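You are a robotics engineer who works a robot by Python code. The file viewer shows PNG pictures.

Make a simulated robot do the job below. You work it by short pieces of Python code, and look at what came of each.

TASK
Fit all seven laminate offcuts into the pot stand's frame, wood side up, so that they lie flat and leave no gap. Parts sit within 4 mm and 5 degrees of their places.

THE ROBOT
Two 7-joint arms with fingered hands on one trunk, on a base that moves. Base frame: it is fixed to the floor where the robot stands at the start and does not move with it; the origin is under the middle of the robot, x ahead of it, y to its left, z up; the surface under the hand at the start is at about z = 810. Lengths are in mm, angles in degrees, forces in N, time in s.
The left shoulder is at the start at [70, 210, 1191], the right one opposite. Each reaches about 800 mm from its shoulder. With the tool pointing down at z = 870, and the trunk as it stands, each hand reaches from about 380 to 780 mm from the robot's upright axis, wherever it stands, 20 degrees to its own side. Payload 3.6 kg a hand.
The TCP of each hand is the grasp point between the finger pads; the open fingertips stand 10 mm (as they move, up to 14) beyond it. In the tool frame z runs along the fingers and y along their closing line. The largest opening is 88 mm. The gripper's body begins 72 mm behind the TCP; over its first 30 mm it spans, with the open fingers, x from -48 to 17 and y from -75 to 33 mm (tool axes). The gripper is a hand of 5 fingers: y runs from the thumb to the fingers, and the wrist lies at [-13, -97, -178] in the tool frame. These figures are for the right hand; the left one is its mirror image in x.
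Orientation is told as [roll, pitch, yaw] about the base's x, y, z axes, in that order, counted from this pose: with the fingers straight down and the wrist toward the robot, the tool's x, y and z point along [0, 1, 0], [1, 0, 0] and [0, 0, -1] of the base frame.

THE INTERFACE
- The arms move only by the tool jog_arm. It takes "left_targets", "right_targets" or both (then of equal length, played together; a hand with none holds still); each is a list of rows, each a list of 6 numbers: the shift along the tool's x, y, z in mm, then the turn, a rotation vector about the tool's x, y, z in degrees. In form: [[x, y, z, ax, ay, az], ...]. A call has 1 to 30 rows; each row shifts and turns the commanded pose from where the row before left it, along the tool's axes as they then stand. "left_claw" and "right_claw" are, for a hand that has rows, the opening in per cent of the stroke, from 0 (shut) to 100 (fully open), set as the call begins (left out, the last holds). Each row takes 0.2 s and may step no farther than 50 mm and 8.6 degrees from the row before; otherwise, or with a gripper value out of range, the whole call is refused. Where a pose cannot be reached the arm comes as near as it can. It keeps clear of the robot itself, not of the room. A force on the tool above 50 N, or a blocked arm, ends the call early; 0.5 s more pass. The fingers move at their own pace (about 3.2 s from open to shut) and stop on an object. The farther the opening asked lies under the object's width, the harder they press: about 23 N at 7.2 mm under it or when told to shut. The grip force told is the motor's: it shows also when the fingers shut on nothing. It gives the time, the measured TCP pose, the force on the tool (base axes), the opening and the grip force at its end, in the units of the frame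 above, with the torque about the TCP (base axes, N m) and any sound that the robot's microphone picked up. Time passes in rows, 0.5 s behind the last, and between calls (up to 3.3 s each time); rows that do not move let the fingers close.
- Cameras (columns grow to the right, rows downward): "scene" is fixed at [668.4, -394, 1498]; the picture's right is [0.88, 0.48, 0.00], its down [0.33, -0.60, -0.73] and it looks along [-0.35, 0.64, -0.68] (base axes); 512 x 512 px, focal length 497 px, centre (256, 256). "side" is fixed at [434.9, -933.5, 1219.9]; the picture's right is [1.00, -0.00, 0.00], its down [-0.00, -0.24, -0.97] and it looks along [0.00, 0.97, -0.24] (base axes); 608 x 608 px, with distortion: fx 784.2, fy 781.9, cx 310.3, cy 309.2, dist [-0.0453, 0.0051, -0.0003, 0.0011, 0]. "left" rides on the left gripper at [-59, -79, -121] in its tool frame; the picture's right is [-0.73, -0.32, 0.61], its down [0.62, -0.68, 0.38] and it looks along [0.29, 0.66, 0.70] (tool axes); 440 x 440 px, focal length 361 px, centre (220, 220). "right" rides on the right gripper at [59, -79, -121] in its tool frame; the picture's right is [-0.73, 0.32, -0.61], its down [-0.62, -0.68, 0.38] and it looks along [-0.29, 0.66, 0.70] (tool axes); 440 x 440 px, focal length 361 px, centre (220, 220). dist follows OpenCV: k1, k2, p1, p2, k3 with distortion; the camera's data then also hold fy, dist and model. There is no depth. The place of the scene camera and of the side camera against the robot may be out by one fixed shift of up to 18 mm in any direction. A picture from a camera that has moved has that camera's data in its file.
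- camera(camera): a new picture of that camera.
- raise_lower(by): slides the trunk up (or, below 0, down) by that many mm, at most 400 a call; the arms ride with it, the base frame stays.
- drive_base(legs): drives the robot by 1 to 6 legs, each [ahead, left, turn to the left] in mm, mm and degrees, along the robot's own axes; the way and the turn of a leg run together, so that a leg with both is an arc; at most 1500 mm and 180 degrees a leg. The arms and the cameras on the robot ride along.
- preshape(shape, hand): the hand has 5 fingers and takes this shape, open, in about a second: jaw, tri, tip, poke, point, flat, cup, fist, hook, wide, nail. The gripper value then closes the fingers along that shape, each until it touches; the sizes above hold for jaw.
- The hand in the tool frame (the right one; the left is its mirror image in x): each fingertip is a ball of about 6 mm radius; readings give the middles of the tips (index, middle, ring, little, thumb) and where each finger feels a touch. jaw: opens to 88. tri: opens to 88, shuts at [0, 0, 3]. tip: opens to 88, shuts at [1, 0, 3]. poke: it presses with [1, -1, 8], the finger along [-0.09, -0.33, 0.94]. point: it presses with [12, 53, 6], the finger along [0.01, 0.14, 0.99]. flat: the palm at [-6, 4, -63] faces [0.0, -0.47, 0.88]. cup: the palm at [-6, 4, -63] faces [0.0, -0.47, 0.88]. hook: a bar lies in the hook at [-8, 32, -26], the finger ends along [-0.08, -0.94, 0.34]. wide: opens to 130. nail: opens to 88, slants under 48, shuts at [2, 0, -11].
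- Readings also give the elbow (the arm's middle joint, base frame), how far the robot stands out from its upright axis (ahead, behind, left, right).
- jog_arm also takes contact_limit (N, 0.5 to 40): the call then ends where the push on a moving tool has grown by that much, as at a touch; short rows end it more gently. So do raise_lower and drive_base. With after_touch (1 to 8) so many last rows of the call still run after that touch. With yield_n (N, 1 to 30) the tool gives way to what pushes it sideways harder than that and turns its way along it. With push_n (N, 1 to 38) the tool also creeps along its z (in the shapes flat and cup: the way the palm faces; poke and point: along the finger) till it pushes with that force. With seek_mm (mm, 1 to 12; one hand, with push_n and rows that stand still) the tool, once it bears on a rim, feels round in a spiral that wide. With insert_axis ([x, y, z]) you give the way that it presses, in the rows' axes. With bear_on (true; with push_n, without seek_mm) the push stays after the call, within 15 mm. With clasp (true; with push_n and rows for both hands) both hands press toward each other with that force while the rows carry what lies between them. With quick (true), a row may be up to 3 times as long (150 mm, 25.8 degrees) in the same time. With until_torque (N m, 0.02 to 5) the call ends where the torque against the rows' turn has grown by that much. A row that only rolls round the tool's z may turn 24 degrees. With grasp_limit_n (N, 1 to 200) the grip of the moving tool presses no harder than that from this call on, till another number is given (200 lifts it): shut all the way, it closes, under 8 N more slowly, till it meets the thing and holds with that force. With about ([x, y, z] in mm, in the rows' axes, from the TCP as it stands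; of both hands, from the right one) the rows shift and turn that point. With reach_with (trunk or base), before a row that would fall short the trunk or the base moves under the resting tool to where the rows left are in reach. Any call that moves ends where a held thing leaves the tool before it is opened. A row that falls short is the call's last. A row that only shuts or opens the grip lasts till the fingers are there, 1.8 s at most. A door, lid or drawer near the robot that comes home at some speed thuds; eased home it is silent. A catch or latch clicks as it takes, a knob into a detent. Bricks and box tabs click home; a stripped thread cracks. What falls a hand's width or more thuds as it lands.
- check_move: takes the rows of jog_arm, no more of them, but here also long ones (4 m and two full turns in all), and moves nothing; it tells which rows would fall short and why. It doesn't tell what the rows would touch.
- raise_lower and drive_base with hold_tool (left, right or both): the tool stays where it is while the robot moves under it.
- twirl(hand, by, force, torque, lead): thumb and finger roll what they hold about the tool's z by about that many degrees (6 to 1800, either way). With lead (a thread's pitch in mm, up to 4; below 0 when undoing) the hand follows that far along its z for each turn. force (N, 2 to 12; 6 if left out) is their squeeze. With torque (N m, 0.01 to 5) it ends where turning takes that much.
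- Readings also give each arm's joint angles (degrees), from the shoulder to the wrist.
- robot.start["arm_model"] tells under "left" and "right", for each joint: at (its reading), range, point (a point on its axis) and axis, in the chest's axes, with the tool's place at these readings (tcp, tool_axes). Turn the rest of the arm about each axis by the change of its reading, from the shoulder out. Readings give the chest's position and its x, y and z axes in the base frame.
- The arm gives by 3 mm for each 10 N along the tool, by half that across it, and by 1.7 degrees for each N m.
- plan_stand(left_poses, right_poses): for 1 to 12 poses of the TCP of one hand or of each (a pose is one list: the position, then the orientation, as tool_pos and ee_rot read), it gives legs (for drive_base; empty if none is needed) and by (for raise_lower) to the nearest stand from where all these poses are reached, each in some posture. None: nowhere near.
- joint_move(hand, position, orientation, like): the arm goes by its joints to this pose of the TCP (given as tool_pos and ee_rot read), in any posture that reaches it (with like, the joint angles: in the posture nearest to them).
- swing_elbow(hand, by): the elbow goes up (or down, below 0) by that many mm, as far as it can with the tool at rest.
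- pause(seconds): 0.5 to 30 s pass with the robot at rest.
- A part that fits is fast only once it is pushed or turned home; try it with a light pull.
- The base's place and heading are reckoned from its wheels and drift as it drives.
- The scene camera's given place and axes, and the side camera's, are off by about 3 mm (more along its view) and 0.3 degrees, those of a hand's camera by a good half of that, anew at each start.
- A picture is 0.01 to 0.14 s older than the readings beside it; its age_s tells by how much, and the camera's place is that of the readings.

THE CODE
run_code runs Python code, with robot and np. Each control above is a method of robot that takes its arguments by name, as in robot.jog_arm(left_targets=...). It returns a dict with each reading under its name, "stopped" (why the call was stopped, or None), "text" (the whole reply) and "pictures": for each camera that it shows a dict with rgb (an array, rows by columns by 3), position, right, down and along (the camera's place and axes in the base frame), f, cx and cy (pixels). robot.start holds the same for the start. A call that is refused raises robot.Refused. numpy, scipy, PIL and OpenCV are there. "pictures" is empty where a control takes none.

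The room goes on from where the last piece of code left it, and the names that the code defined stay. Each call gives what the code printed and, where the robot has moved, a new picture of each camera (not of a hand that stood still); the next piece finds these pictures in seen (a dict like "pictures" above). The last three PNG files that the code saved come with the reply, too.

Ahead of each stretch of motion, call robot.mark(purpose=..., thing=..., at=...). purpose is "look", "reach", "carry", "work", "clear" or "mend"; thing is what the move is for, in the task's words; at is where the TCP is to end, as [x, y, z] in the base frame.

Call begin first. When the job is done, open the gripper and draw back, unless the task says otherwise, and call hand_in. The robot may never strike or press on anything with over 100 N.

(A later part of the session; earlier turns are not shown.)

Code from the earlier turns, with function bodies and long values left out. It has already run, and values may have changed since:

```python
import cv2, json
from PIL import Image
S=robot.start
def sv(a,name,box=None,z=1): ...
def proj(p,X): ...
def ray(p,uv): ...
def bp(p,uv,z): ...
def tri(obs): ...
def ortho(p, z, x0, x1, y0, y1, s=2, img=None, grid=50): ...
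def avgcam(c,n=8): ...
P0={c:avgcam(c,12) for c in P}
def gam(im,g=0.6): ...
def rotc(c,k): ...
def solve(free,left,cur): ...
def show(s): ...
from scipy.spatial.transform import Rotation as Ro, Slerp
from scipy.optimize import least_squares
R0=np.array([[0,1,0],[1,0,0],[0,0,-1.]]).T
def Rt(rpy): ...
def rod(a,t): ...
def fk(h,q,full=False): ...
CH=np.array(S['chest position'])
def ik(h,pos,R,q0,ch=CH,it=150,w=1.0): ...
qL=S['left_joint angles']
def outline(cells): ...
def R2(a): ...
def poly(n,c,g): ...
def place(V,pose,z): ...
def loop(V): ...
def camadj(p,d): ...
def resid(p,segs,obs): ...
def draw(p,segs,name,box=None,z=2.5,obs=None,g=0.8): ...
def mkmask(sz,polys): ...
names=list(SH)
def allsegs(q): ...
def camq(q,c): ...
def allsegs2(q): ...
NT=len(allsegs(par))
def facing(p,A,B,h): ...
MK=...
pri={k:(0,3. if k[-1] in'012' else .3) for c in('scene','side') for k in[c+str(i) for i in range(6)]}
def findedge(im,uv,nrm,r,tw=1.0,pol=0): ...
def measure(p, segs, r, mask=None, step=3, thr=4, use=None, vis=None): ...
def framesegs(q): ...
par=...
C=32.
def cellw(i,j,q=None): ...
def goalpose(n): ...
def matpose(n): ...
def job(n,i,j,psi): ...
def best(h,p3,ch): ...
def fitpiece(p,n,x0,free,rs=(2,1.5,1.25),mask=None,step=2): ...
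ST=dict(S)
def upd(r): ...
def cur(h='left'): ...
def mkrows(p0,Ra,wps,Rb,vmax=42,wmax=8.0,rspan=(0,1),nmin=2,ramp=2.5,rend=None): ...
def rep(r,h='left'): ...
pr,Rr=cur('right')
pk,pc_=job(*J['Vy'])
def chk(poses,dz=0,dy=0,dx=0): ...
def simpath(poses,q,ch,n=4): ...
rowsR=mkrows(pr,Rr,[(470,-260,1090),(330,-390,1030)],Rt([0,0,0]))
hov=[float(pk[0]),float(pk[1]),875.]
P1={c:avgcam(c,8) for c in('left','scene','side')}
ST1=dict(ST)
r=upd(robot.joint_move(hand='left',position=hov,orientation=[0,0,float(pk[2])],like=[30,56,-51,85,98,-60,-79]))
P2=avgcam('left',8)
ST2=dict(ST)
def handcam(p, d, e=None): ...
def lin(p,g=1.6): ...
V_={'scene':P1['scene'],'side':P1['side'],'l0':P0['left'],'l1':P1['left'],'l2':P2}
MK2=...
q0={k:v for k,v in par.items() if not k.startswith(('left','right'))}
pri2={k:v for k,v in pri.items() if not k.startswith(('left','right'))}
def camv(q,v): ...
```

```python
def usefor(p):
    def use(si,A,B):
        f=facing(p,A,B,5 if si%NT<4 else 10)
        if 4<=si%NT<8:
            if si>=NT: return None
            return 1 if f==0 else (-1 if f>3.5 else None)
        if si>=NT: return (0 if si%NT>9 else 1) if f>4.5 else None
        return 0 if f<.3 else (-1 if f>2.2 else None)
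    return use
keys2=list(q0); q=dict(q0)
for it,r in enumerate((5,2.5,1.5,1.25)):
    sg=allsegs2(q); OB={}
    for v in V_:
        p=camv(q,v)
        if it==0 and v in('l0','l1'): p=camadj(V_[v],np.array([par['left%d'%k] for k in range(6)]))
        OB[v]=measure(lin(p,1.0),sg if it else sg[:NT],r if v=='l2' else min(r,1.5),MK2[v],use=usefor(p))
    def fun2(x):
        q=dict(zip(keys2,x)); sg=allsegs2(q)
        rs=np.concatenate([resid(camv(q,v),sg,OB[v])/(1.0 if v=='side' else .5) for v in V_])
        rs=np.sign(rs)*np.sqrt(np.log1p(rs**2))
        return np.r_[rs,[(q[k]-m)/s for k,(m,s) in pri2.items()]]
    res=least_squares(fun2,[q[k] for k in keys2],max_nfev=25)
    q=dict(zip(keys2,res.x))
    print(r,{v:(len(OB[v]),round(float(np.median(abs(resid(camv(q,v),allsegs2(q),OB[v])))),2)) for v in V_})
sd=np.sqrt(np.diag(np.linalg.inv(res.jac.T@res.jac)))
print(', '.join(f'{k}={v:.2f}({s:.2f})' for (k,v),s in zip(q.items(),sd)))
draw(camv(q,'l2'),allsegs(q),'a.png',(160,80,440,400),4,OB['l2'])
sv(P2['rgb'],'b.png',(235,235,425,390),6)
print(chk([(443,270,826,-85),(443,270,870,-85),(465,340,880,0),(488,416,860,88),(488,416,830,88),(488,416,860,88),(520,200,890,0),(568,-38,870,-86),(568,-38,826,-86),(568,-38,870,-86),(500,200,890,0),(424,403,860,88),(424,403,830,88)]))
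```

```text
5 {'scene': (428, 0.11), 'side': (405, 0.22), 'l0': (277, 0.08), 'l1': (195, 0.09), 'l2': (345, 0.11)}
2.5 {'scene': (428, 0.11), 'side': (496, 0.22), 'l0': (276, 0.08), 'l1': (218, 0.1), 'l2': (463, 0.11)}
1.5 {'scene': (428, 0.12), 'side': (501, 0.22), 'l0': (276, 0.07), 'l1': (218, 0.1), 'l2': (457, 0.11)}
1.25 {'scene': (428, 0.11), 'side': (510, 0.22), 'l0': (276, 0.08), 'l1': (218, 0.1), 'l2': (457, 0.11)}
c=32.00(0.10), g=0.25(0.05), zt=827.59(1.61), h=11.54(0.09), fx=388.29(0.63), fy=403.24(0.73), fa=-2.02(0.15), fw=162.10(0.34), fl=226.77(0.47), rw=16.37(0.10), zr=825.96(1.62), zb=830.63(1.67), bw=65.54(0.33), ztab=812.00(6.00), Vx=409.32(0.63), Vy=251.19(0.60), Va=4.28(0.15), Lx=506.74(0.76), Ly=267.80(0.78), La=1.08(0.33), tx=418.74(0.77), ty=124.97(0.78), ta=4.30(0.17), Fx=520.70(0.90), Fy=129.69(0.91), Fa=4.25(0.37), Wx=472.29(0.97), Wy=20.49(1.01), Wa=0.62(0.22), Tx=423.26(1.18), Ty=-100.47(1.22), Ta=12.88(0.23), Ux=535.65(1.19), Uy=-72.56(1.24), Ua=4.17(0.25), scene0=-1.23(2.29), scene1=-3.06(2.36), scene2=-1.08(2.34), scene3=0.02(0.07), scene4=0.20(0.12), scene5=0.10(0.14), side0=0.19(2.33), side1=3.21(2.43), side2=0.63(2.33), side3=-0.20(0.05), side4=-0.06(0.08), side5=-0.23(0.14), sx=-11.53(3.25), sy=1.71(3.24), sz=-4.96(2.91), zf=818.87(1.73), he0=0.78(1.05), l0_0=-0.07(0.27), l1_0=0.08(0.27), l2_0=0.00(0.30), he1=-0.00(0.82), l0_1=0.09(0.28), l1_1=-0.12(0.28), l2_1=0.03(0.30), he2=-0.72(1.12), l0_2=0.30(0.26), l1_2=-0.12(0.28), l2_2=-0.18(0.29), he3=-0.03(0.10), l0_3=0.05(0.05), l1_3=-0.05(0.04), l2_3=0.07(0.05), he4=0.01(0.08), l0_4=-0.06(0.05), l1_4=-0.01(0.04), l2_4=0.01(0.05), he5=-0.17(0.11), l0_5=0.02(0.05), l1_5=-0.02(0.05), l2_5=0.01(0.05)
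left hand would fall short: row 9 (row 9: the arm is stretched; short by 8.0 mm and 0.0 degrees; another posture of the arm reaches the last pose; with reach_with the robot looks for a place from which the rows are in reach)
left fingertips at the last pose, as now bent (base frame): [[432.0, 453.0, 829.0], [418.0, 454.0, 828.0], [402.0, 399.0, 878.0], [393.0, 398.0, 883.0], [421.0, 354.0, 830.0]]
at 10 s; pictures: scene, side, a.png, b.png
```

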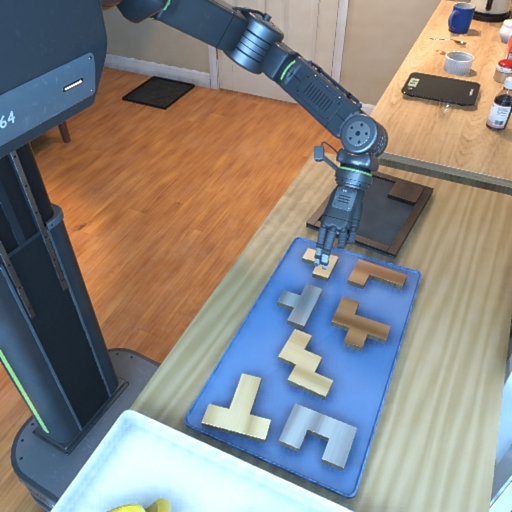

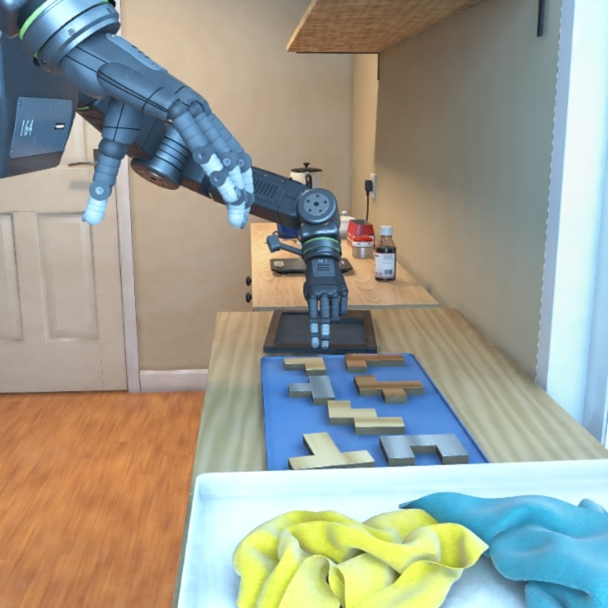

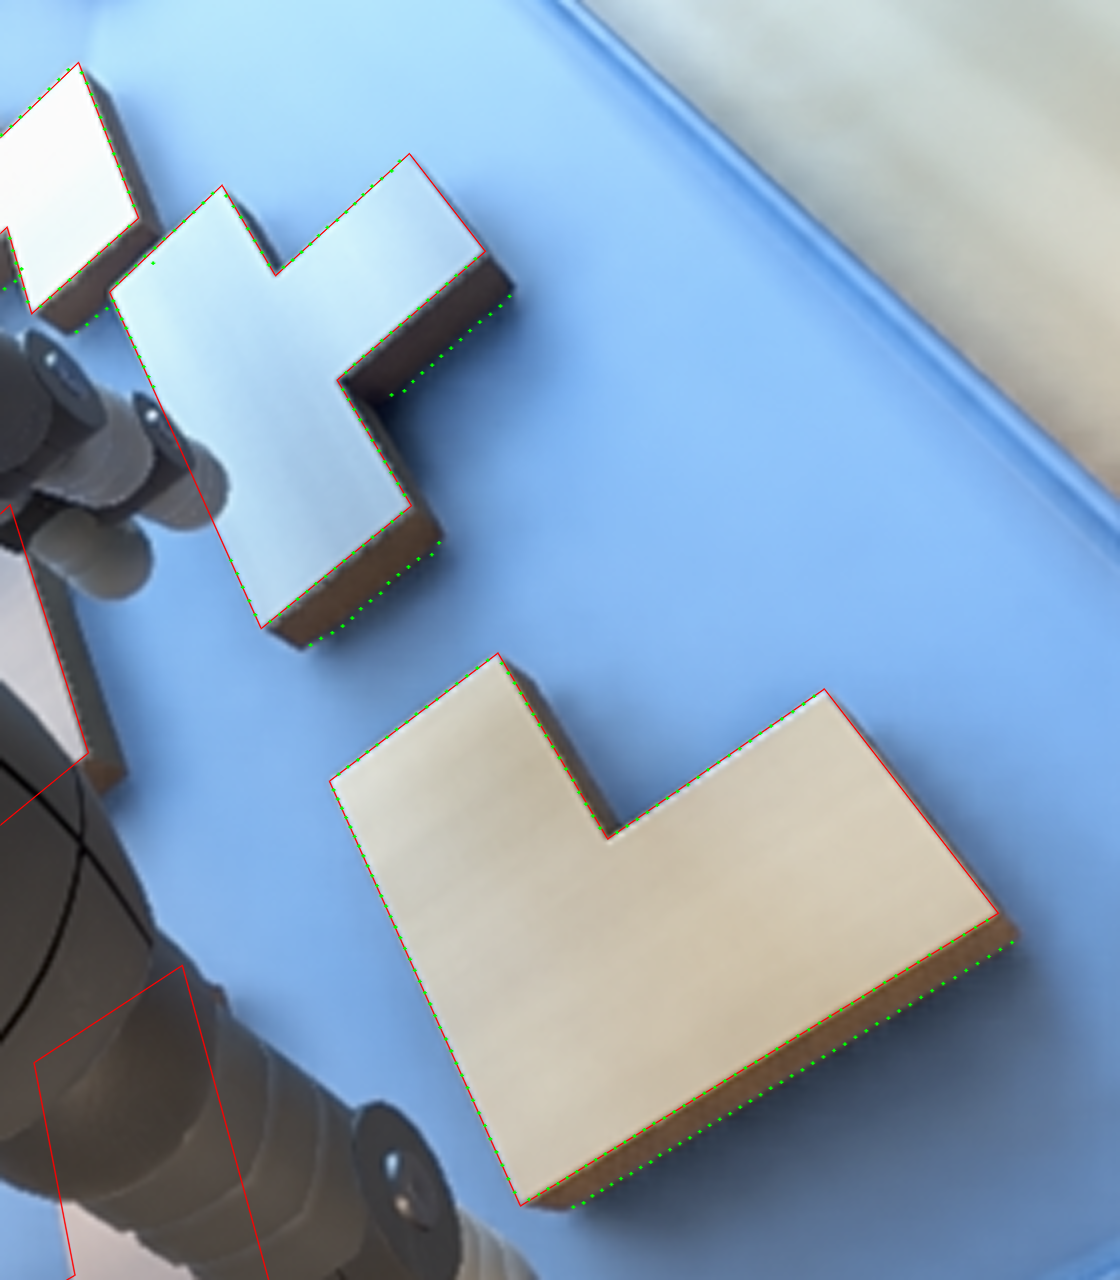

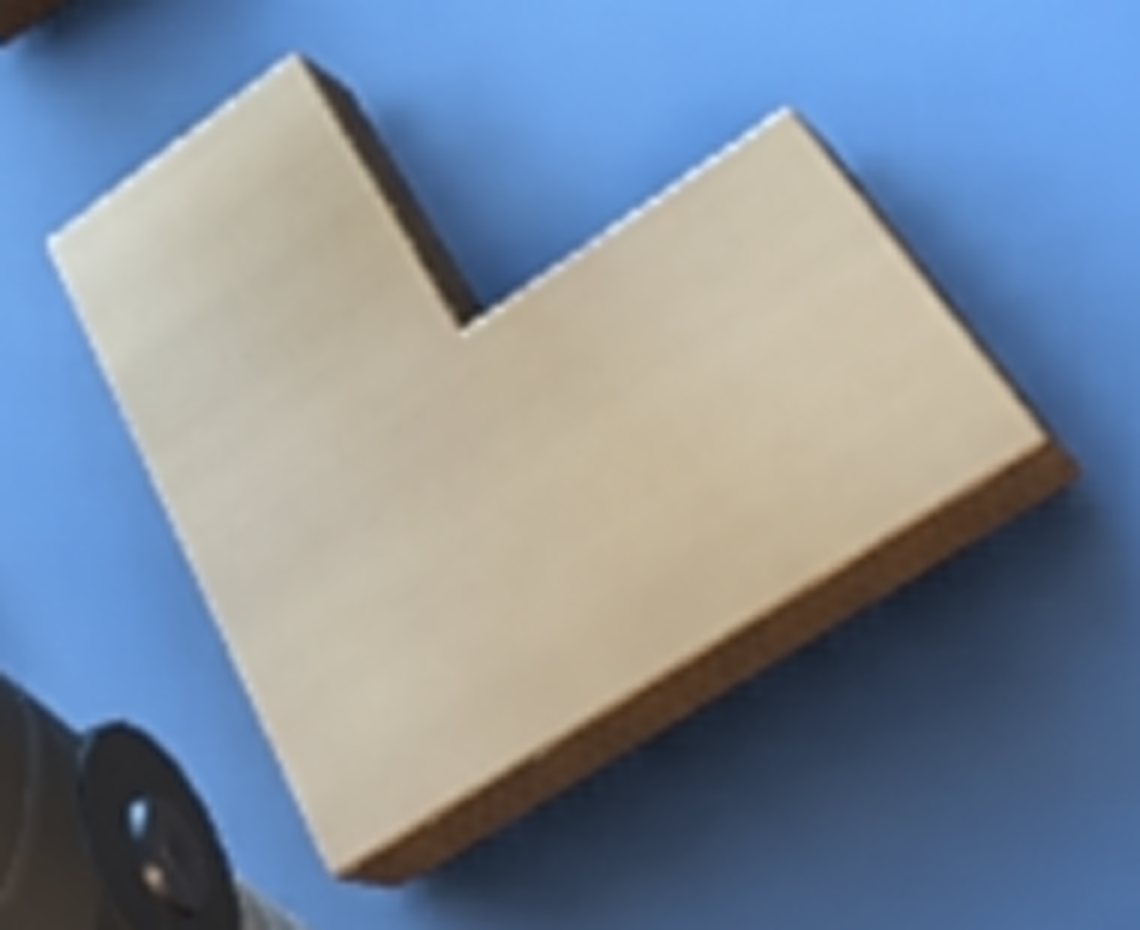

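```python
par.update({k:v for k,v in q.items() if k in par}); QB=dict(q)
HE=np.array([q['he%d'%k] for k in range(6)])
def drawtips(p,st,name,box,z=10,rad=6):
    a=gam(p['rgb'],.6).astype(np.uint8); a=cv2.resize(a[box[1]:box[3],box[0]:box[2]],None,fx=z,fy=z,interpolation=cv2.INTER_CUBIC)
    T=np.array(st['left_tool_pos']);R=Rt(st['left_ee_rot'])
    for k in(0,1,4):
        c=T+R@np.array(st['left_fingertips'][k]); d=c-p['position']; d/=np.linalg.norm(d); e1=np.cross(d,[0,0,1]);e1/=np.linalg.norm(e1);e2=np.cross(d,e1)
        th=np.linspace(0,6.283,40); uv=proj(p,c+rad*(np.outer(np.cos(th),e1)+np.outer(np.sin(th),e2)))
        cv2.polylines(a,[np.round((uv-box[:2])*z).astype(np.int32)],True,(255,0,0),1,cv2.LINE_AA)
    Image.fromarray(a).save(name)
p=handcam(P2,HE)
drawtips(p,ST2,'a.png',(140,160,230,245)); drawtips(p,ST2,'b.png',(225,360,315,440))
for pp,st in((P0['left'],S),(P1['left'],ST1),(P2,ST2)):
    R=Rt(st['left_ee_rot']); print((R.T@(pp['position']-st['left_tool_pos'])).round(2),(R.T@pp['along']).round(4),(R.T@pp['right']).round(4),'corrected',(R.T@(handcam(pp,HE)['position']-st['left_tool_pos'])).round(2))
ps=avgcam('side',4); d=np.array([q['side%d'%k] for k in range(6)]); d[:3]+=[q['sx'],q['sy'],q['sz']]; DSIDE=d.copy()
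d=np.array([q['scene%d'%k] for k in range(6)]); d[:3]+=[q['sx'],q['sy'],q['sz']]; DSCENE=d.copy()
drawtips(camadj(ps,DSIDE),ST2,'c.png',(280,300,360,380),12)
```

```text
[ -58.41  -79.21 -119.56] [0.2889 0.6566 0.6967] [-0.7255 -0.3245  0.6068] corrected [ -59.18  -79.93 -119.59]
[ -57.61  -81.51 -120.86] [0.2906 0.6576 0.6949] [-0.725  -0.3225  0.6084] corrected [ -58.38  -82.23 -120.88]
[ -59.62  -81.04 -121.44] [0.2902 0.6577 0.6951] [-0.7253 -0.3227  0.608 ] corrected [ -60.39  -81.76 -121.46]
side noise 0.5921289667278491
at 10 s; pictures: a.png, b.png, c.png
```

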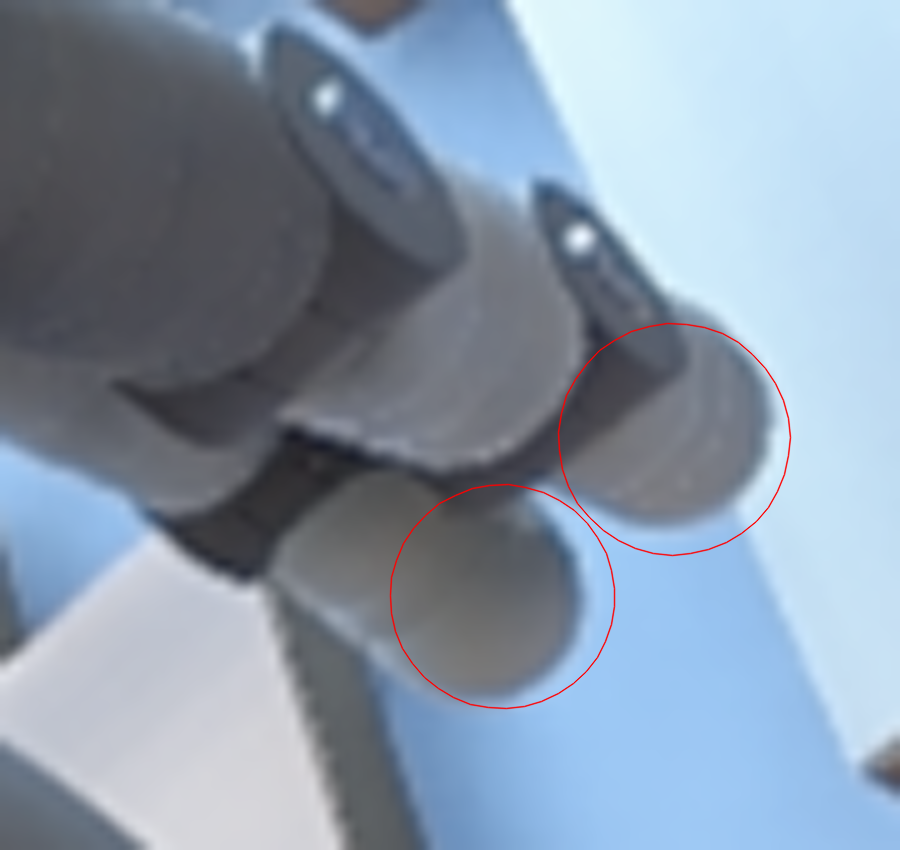

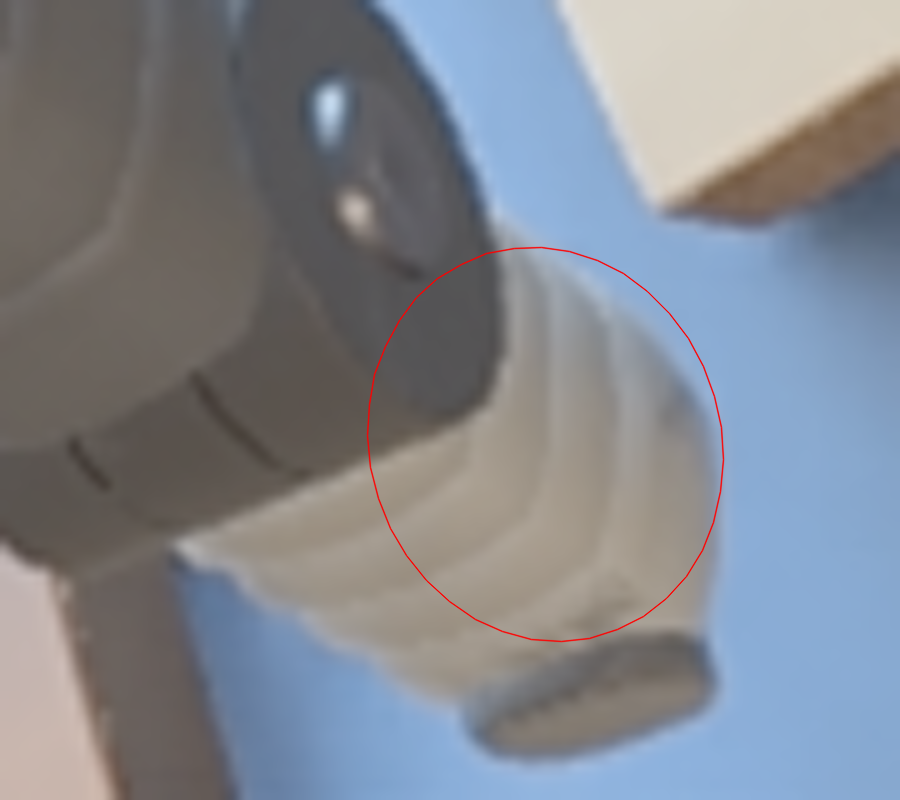

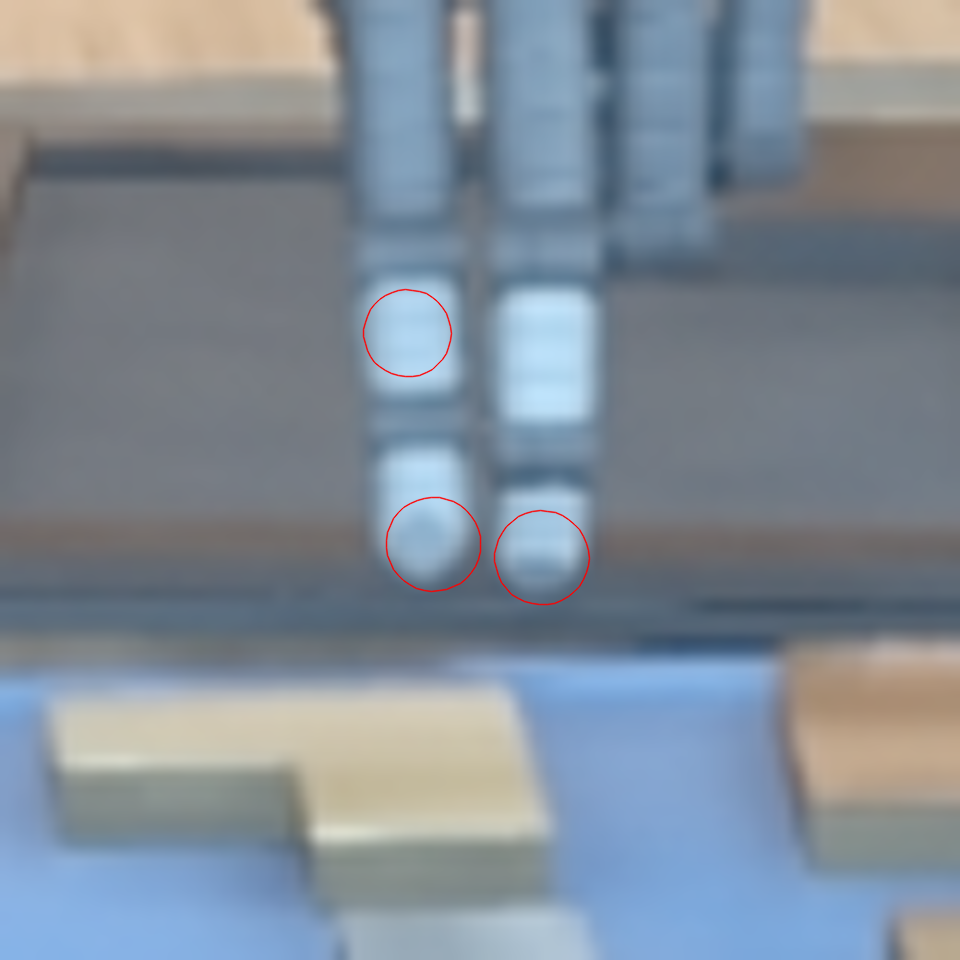

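```python
HE[:3]+=1.5*np.array([.608,.383,.696])
for k in('zt','zr','zb','zf'): par[k]-=1.5
DSIDE[2]-=1.5; DSCENE[2]-=1.5
par.update(h=11.8,zf=par['zb']-11.8,ztab=812.,c=32.)
CAL=[]
def camM(p): return np.array([p['right'],p['down'],p['along']]).T
def addcal(p,st):
    R=Rt(st['left_ee_rot']); CAL.append((R.T@(p['position']-st['left_tool_pos']),R.T@camM(p)))
for pp,st in((P0['left'],S),(P1['left'],ST1),(P2,ST2)): addcal(pp,st)
COFF=np.array([-58.8,-79.4,-120.8]); CROT=Ro.from_matrix([c[1] for c in CAL]).mean().as_matrix()
def toolof(p):
    R=Ro.from_matrix(camM(p)@CROT.T).as_matrix(); return p['position']-R@COFF,R
def rpy(R): return Ro.from_matrix(R@R0.T).as_euler('xyz',degrees=True)
LOG=[]
def look(n=6):
    global PL,PC,TP,TR
    ps=[robot.camera(camera='left')['pictures']['left'] for i in range(n)]
    PL=dict(ps[-1]); PL['rgb']=np.mean([np.asarray(q['rgb'],float) for q in ps],0)
    PC=handcam(PL,HE); TP,TR=toolof(PL); addcal(PL,ST); LOG.append((PL,dict(ST)))
    print('tool by cam',TP.round(2),rpy(TR).round(2),'| read',ST['left_tool_pos'],ST['left_ee_rot'],'| cam spread',np.ptp([q['position'] for q in ps],axis=0).round(1))
def go(wps,Rb,kw={},**k):
    rows=mkrows(TP,TR,wps,Rb,**k)
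    r=upd(robot.jog_arm(left_targets=rows,**kw)); print(len(rows),'rows; aim',np.round(wps[-1],2),rpy(Rb).round(2)); rep(r); look(); return r
TP,TR=toolof(P2)
M=matpose('V'); gp=M[:2]+R2(M[2])@np.array([32-4,16])
robot.mark(purpose='reach',thing='small corner laminate offcut',at=[float(gp[0]),float(gp[1]),828.])
r=go([(*gp,855),(*gp,838)],Rt([0,0,M[2]-90]),dict(left_claw=86),vmax=15)
draw(PC,allsegs(par),'a.png')
```

```text
5 rows; aim [436.05 269.24 838.  ] [  0.     0.   -85.72]
t 11.5 stopped: None
{'tool_pos': [435.3, 268.3, 837.1], 'ee_rot': [0.2, 0.1, -85.7], 'ft_force': [0.3, 0.4, 0.6], 'moment': [0.04, -0.03, 0.06], 'opening': 74.9, 'gripper_force': 0.0, 'shape': 'tri', 'fingertips': [[-7.3, 42.6, 3.0], [6.9, 44.2, 3.1], [21.5, -6.2, -46.6], [29.2, -6.7, -51.6], [0.4, -46.0, 2.5]], 'joint angles': [26.2, 51.9, -49.5, 80.6, 96.7, -59.1, -82.4], 'elbow': [178.1, 437.7, 1129.6]} chest [2.1, -1.8, 1306.1] {"left joints allow a turn about the tool's z of": [130.0, -150.0]}
tool by cam [434.12 268.24 836.5 ] [  0.19   0.07 -85.59] | read [435.3, 268.3, 837.1] [0.2, 0.1, -85.7] | cam spread [0. 0. 0.]
at 12 s; pictures: scene, left, side, a.png
```

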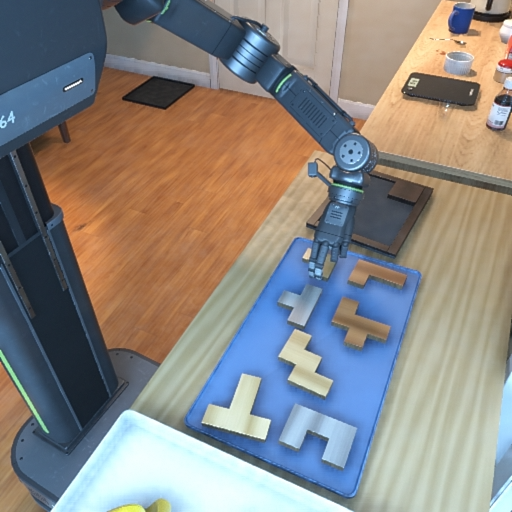

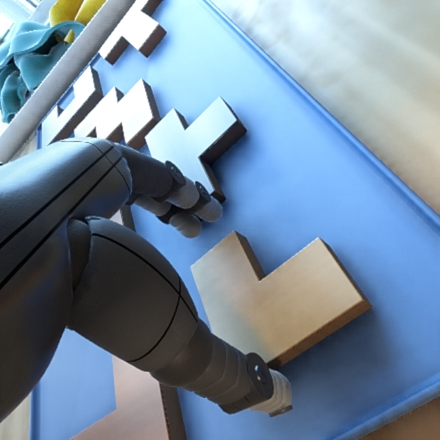

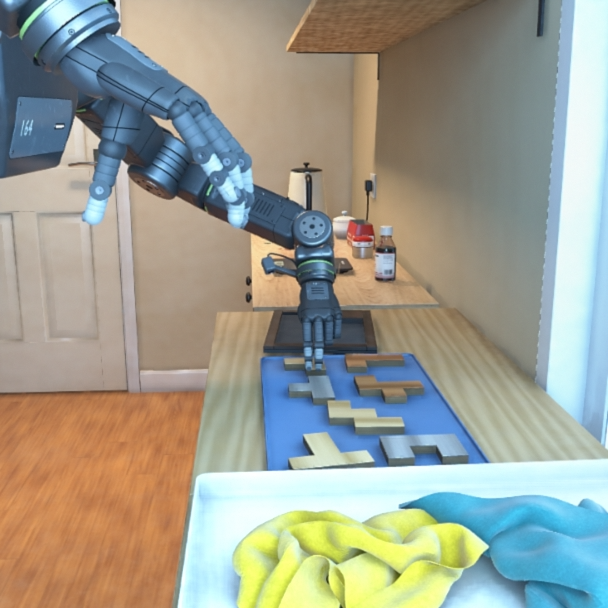

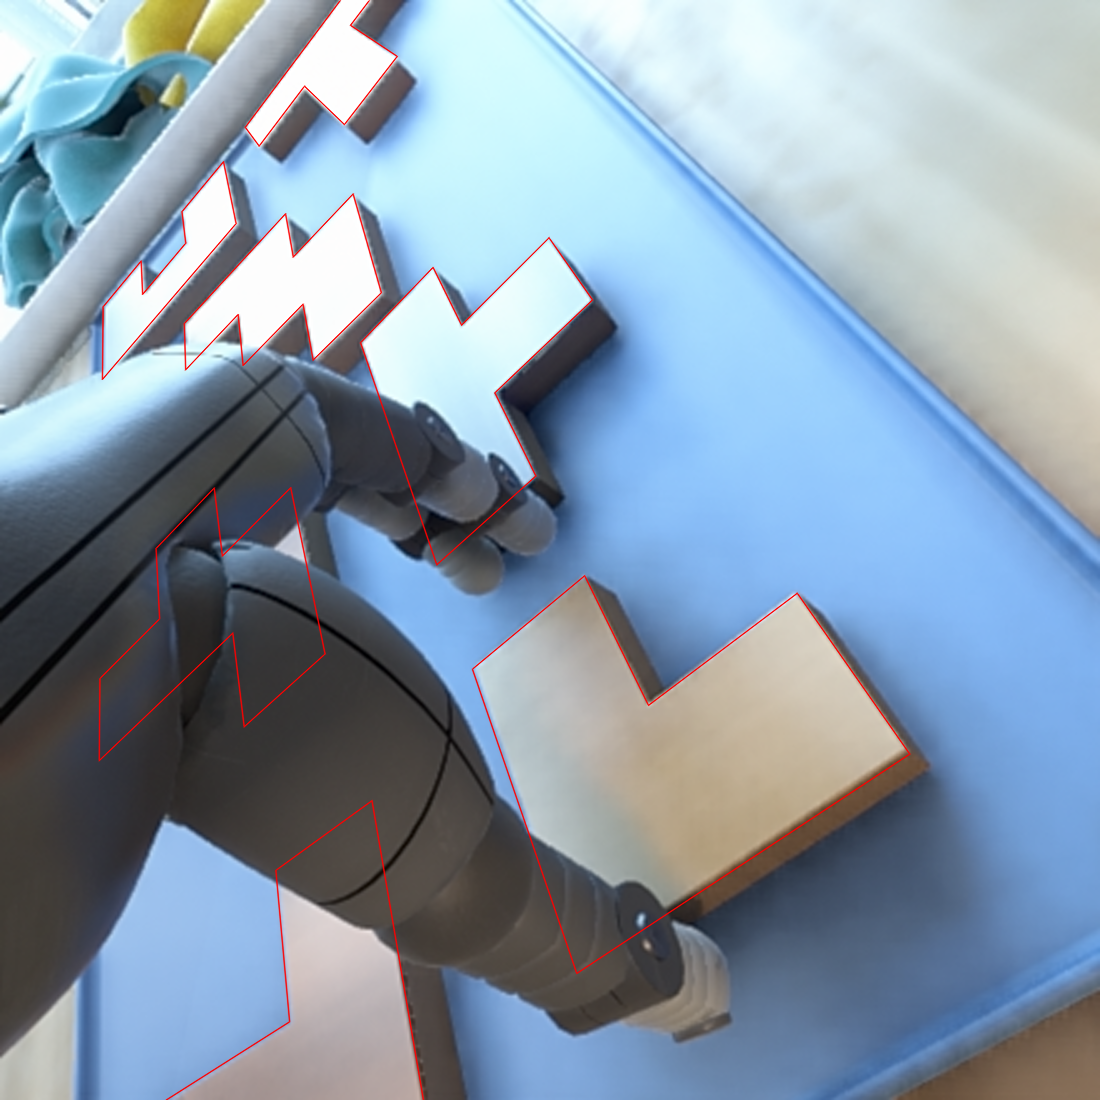

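```python
T2,R2_=toolof(P2)
CMD=[np.array(hov)+Rt([0,0,pk[2]])@R2_.T@(np.array([*gp,838])-T2), Rt([0,0,pk[2]])@R2_.T@Rt([0,0,M[2]-90])]
print('err before',(T2-hov).round(2),'err now',(TP-CMD[0]).round(2),(rpy(TR)-rpy(CMD[1])).round(2))
def jog(rows,**kw):
    r=upd(robot.jog_arm(left_targets=rows,**kw))
    for w in rows:
        CMD[0]=CMD[0]+CMD[1]@np.array(w[:3]); CMD[1]=CMD[1]@Ro.from_rotvec(np.radians(w[3:])).as_matrix()
    rep(r); look(); print('cam-cmd',(TP-CMD[0]).round(2),(rpy(TR)-rpy(CMD[1])).round(2)); return r
def go(wps,Rb,kw={},tail=0,base='meas',**k):
    p0,Ra=(TP,TR) if base=='meas' else CMD
    rows=mkrows(p0,Ra,wps,Rb,**k)+[[0.]*6]*tail
    print(len(rows),'rows; aim',np.round(wps[-1],2),rpy(Rb).round(2)); return jog(rows,**kw)
r=go([(gp[0],gp[1]-.5,826.8)],Rt([0,0,M[2]-90]),vmax=8)
r=jog([[0.]*6]*3,left_claw=60,grasp_limit_n=12)
print(r['text'])
draw(PC,allsegs(par),'a.png',(140,170,400,430),4)
```

```text
err before [ 0.05  0.53 -0.21] err now [-1.93 -0.57 -1.7 ] [ 0.1  -0.06  0.17]
3 rows; aim [436.05 268.74 826.8 ] [  0.     0.   -85.72]
t 12.5 stopped: None
{'tool_pos': [437.9, 269.7, 828.5], 'ee_rot': [-0.3, -0.1, -85.8], 'ft_force': [0.6, 0.7, -0.3], 'moment': [0.0, -0.02, -0.02], 'opening': 74.9, 'gripper_force': 0.0, 'shape': 'tri', 'fingertips': [[-7.3, 42.6, 3.0], [6.9, 44.2, 3.1], [21.5, -6.2, -46.6], [29.2, -6.7, -51.6], [0.4, -46.0, 2.5]], 'joint angles': [26.5, 50.2, -49.5, 77.2, 97.2, -59.9, -84.5], 'elbow': [185.2, 431.5, 1124.8]} chest [2.2, -1.9, 1306.1] {"left joints allow a turn about the tool's z of": [120.0, -150.0]}
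tool by cam [437.27 271.01 827.81] [ -0.34  -0.11 -85.65] | read [437.9, 269.7, 828.5] [-0.3, -0.1, -85.8] | cam spread [0. 0. 0.]
cam-cmd [-0.69  1.7  -0.69] [-0.23 -0.17  0.24]
t 14.7 stopped: None
{'tool_pos': [437.8, 269.2, 828.5], 'ee_rot': [-0.3, 0.0, -85.8], 'ft_force': [-0.5, -0.5, 0.6], 'mean force': [-0.12, 0.14, 0.33], 'moment': [0.03, 0.01, 0.01], 'opening': 57.0, 'gripper_force': 11.6, 'shape': 'tri', 'fingertips': [[-8.3, 34.6, 2.9], [7.6, 36.0, 3.4], [21.6, -6.2, -52.8], [29.2, -6.0, -58.3], [0.4, -34.3, 3.3]], 'touch': [[-7.1, 31.5, 2.9], [7.6, 32.3, 3.8], None, None, [0.1, -30.9, 3.1]], 'joint angles': [26.6, 50.2, -49.5, 77.3, 97.0, -59.8, -84.3], 'elbow': [185.2, 431.5, 1124.8]} chest [2.0, -1.8, 1306.1] {"left joints allow a turn about the tool's z of": [120.0, -150.0]}
tool by cam [436.64 270.35 828.65] [ -0.35  -0.   -85.63] | read [437.8, 269.2, 828.5] [-0.3, 0.0, -85.8] | cam spread [0. 0. 0.]
cam-cmd [-1.31  1.04  0.15] [-0.24 -0.06  0.25]
t: 14.7
left_tool_pos: [437.8, 269.2, 828.5]
left_ee_rot: [-0.3, 0.0, -85.8]
left_ft_force: [-0.5, -0.5, 0.6]
left_mean force: [-0.12, 0.14, 0.33]
left_moment: [0.03, 0.01, 0.01]
left_opening: 57.0
left_gripper_force: 11.6
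left_shape: tri
left_fingertips: [[-8.3, 34.6, 2.9], [7.6, 36.0, 3.4], [21.6, -6.2, -52.8], [29.2, -6.0, -58.3], [0.4, -34.3, 3.3]]
left_touch: [[-7.1, 31.5, 2.9], [7.6, 32.3, 3.8], -, -, [0.1, -30.9, 3.1]]
left_joint angles: [26.6, 50.2, -49.5, 77.3, 97.0, -59.8, -84.3]
left_elbow: [185.2, 431.5, 1124.8]
right_tool_pos: [330.4, -390.0, 1146.6]
right_ee_rot: [0.1, -0.1, 0.0]
right_ft_force: [0.0, -0.1, -0.4]
right_mean force: [0.1, -0.04, 0.01]
right_moment: [0.01, -0.02, -0.01]
right_opening: 87.7
right_gripper_force: 0.1
right_shape: jaw
right_fingertips: [[5.6, 49.2, 2.8], [-8.6, 50.5, 2.9], [-22.6, 49.6, -0.7], [-37.0, 48.2, -16.4], [0.1, -49.9, 0.6]]
right_joint angles: [109.5, 117.7, -99.1, 141.6, 75.2, -68.3, 26.0]
right_elbow: [-40.2, -497.8, 1261.6]
left joints allow a turn about the tool's z of: [120.0, -150.0]
trunk travel left (down, up): [-843.0, 97.0]
robot x, y, heading: [-0.1, 0.2, 0.0]
stands out: [492.0, 267.0, 506.0, 560.0]
chest position: [2.0, -1.8, 1306.1]
chest axes: [[1.0, 0.0, -0.0012], [0.0, 1.0, 0.0003], [0.0012, -0.0003, 1.0]]
at 15 s; pictures: scene, left, side, a.png
```

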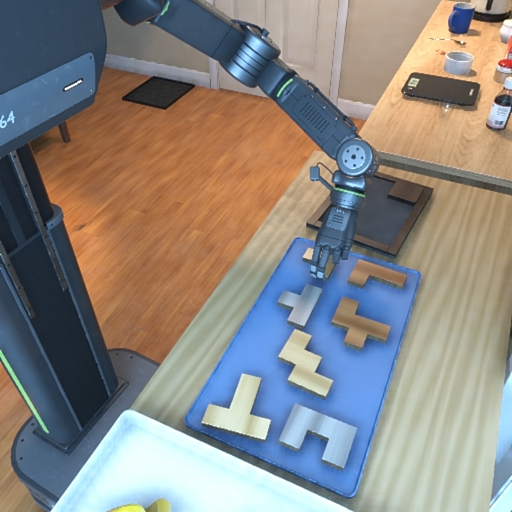

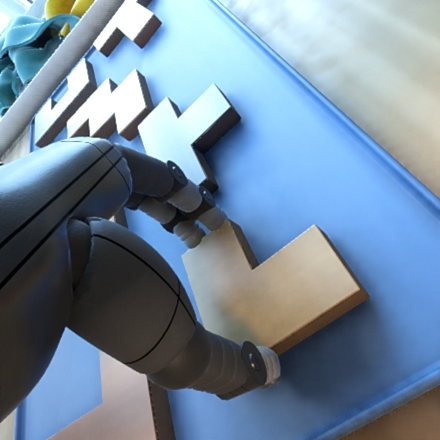

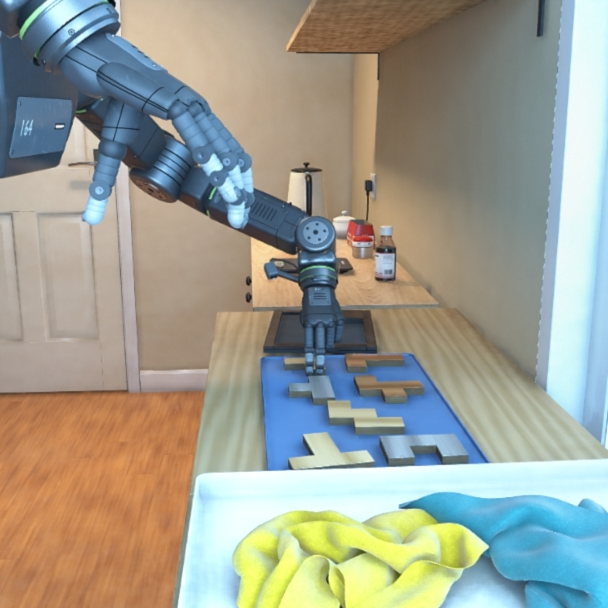

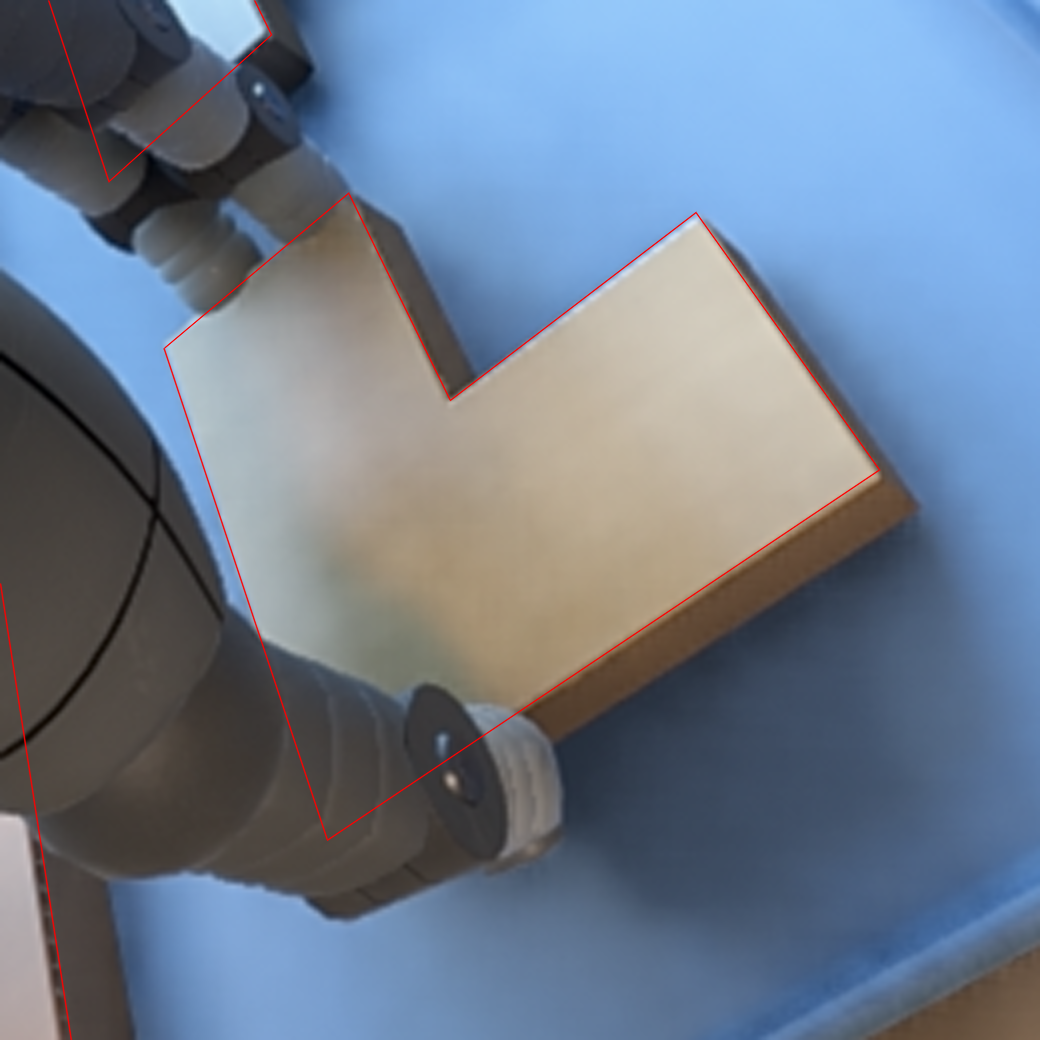

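```python
HT=11.8; G_=0.25
def T6(x): return np.array(x[:3],float),Ro.from_euler('xyz',x[3:6],degrees=True).as_matrix()
def X6(t,R): return np.r_[t,Ro.from_matrix(R).as_euler('xyz',degrees=True)]
def piecesegs(n,x):
    t,R=T6(x); V=poly(n,C,G_)
    return loop(np.c_[V,np.zeros(len(V))]@R.T+t)+loop(np.c_[V,np.full(len(V),-HT)]@R.T+t)
def prism(n,x): return (poly(n,C,G_).astype(np.float32),*T6(x))
def blockprism(q):
    w,l,b=q['fw']/2,q['fl']/2,q['bw']
    V=np.array([(64+w-b,96+l-b),(64+w,96+l-b),(64+w,96+l),(64+w-b,96+l)],np.float32)
    return (V,*T6([q['fx'],q['fy'],q['zb'],0,0,q['fa']]))
def hidden(X,cam,pr,mg):
    V,t,R=pr; a=R.T@(X-t); d=R.T@(cam-X)
    if a[2]>.5: return False
    for z in np.linspace(min(0,max(a[2],-HT)),0,6):
        u=a+d*(z-a[2])/d[2]
        if cv2.pointPolygonTest(V,(float(u[0]),float(u[1])),True)>-mg: return True
    return False
def handmask(p,st):
    m=mkmask(440,[[(0,158),(55,137),(105,134),(135,150),(178,160),(200,185),(170,230),(200,305),(222,335),(215,390),(150,392),(65,335),(0,425)]])
    T,R=toolof(p); ft=np.array(st['left_fingertips'])
    for k,root,w in((0,(150,180),34),(1,(150,205),30),(4,(195,355),62)):
        uv=proj(p,T+R@ft[k]); cv2.line(m,root,(int(uv[0])-2,int(uv[1])-1),1,w)
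        if k==4:
            uv=proj(p,T+R@(ft[k]+[0,-5,-14])); cv2.line(m,root,(int(uv[0]),int(uv[1])),1,70)
    return m
def frameall(q):
    s=framesegs(q)
    return s+[(np.r_[A[:2],q['zf']],np.r_[B[:2],q['zf']]) for A,B in s]
OBJ={n:np.array([par[n+'x'],par[n+'y'],par['zt'],0,0,par[n+'a']]) for n in names}
def fitview(p,st,objs,free,rs=(4,2.5,1.5),fr=True,camsd=(.6,.12),name='a.png',box=None,z=2.5,frsd=None,quiet=False,e0=None):
    # free: {piece: six prior sigmas}; the camera gets a small correction of its own
    mask=handmask(p,st); fn=list(free); x=np.zeros(6+6*len(fn)+3)
    sig=np.r_[[camsd[0]]*3,[camsd[1]]*3,np.ravel([free[n] for n in fn]),frsd or [1e-3]*3]
    if e0 is not None: x[:6]=e0/sig[:6]
    def unpack(x):
        x=x*sig; o=dict(objs); q=dict(par); q['fx']+=x[-3];q['fy']+=x[-2];q['fa']+=x[-1]
        for k,n in enumerate(fn): o[n]=objs[n]+x[6+6*k:12+6*k]
        sg={n:piecesegs(n,o[n]) for n in o}
        if fr: sg['#']=frameall(q)
        return handcam(p,HE,x[:6]),o,sg,q
    for r in rs:
        pc,o,sg,q=unpack(x); prs={n:prism(n,o[n]) for n in o}; prs['#']=blockprism(q); ob={}
        for n in sg:
            nt=len(sg[n])//2
            def use(si,A,B):
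                f=facing(pc,A,B,7 if n=='#' and si%nt<4 else 12)
                if n=='#' and 4<=si%nt<8: return None if si>=nt else 1 if f==0 else (-1 if f>3.5 else None)
                if si>=nt: return (1 if n=='#' else 0) if (f>4+r and r<3) else None
                return 0 if f<.3 else (-1 if f>2.5 else None)
            vis=lambda X,si:not any(hidden(X,pc['position'],prs[m],-.3 if m==n else 1.0) for m in prs)
            b=measure(pc,sg[n],r,mask,use=use,vis=vis,thr=2.5)
            if len(b): ob[n]=b
        def f(x):
            pc,o,sg,q=unpack(x)
            e=np.concatenate([resid(pc,sg[n],ob[n])/np.where(ob[n][:,0]>=len(sg[n])//2,1.2,.6) for n in ob])
            return np.r_[np.sign(e)*np.sqrt(np.log1p(e**2)),x]
        rr=least_squares(f,x,max_nfev=30); x=rr.x
    pc,o,sg,q=unpack(x); sd=np.sqrt(np.diag(np.linalg.inv(rr.jac.T@rr.jac)))*sig
    if not quiet:
        print('cam corr',(x*sig)[:6].round(2),'sd',sd[:6].round(2),{n:(len(ob[n]),round(float(np.median(abs(resid(pc,sg[n],ob[n])))),2)) for n in ob})
        for k,n in enumerate(fn): print(' ',n,o[n].round(2),'d',(o[n]-objs[n]).round(2),'sd',sd[6+6*k:12+6*k].round(2))
        if frsd: print('  frame d',(x*sig)[-3:].round(2))
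    if name: draw(pc,[s for n in sg for s in sg[n][:len(sg[n])//2]],name,box,z,np.vstack(list(ob.values())))
    return dict(pc=pc,o=o,e=(x*sig)[:6],tool=toolof(camadj(p,(x*sig)[:6])),ob=ob,sg=sg,q=q)
FLAT=[2,2,1e-3,1e-3,1e-3,2]; HELD=[2,2,2,3,3,3]
for p,st in [(P2,ST2)]+LOG:
    F=fitview(p,st,OBJ,{'V':HELD} if p is LOG[-1][0] else {},fr=False)
    print('   tool',F['tool'][0].round(2),rpy(F['tool'][1]).round(2),st['left_tool_pos'],st['left_ee_rot'])
    T,R=fk('left',st['left_joint angles']); A=np.array(st['chest axes']).T; print('   fk',(A@T+st['chest position']).round(2),rpy(A@R).round(2))
```

```text
cam corr [-0.24 -0.11 -0.17  0.12 -0.08 -0.01] sd [0.2  0.07 0.18 0.03 0.05 0.02] {'V': (173, 0.1), 'L': (25, 1.15), 't': (116, 0.11), 'F': (14, 1.02), 'W': (75, 0.15), 'T': (84, 0.31), 'U': (58, 0.25)}
   tool [442.91 270.55 874.57] [  0.    -0.02 -85.2 ] [443.9, 268.9, 874.1] [-0.1, -0.1, -85.2]
   fk [442.46 266.66 875.3 ] [  0.04  -0.01 -85.27]
cam corr [-0.11  1.04  0.74 -0.02 -0.01 -0.07] sd [0.11 0.06 0.14 0.02 0.04 0.02] {'V': (180, 0.28), 'L': (34, 1.47), 't': (106, 0.15), 'W': (89, 0.28), 'T': (78, 0.38), 'U': (68, 0.32)}
   tool [433.93 269.15 837.27] [  0.2    0.05 -85.66] [435.3, 268.3, 837.1] [0.2, 0.1, -85.7]
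   fk [433.96 265.66 838.88] [  0.39   0.2  -85.71]
cam corr [-0.56  0.34 -0.21 -0.08 -0.   -0.05] sd [0.1  0.06 0.13 0.02 0.04 0.02] {'V': (158, 0.27), 'L': (40, 1.27), 't': (116, 0.17), 'W': (106, 0.26), 'T': (67, 0.34), 'U': (81, 0.41)}
   tool [436.65 271.14 827.7 ] [ -0.34  -0.18 -85.7 ] [437.9, 269.7, 828.5] [-0.3, -0.1, -85.8]
   fk [436.   267.34 828.99] [ -0.26  -0.03 -85.76]
cam corr [-0.38 -0.58 -1.79 -0.09 -0.17  0.04] sd [0.19 0.13 0.15 0.02 0.04 0.03] {'V': (136, 0.16), 'L': (58, 0.63), 't': (116, 0.27), 'W': (106, 0.26), 'T': (67, 0.36), 'U': (81, 0.36)}
  V [409.31 250.57 824.7   -0.89  -0.62   3.97] d [-0.01 -0.62 -1.38 -0.89 -0.62 -0.32] sd [0.15 0.21 0.28 0.34 0.29 0.13]
   tool [436.68 269.62 827.17] [ -0.18  -0.11 -85.59] [437.8, 269.2, 828.5] [-0.3, 0.0, -85.8]
   fk [437.04 267.35 829.74] [ -0.07   0.08 -85.69]
at 15 s; pictures: a.png
```

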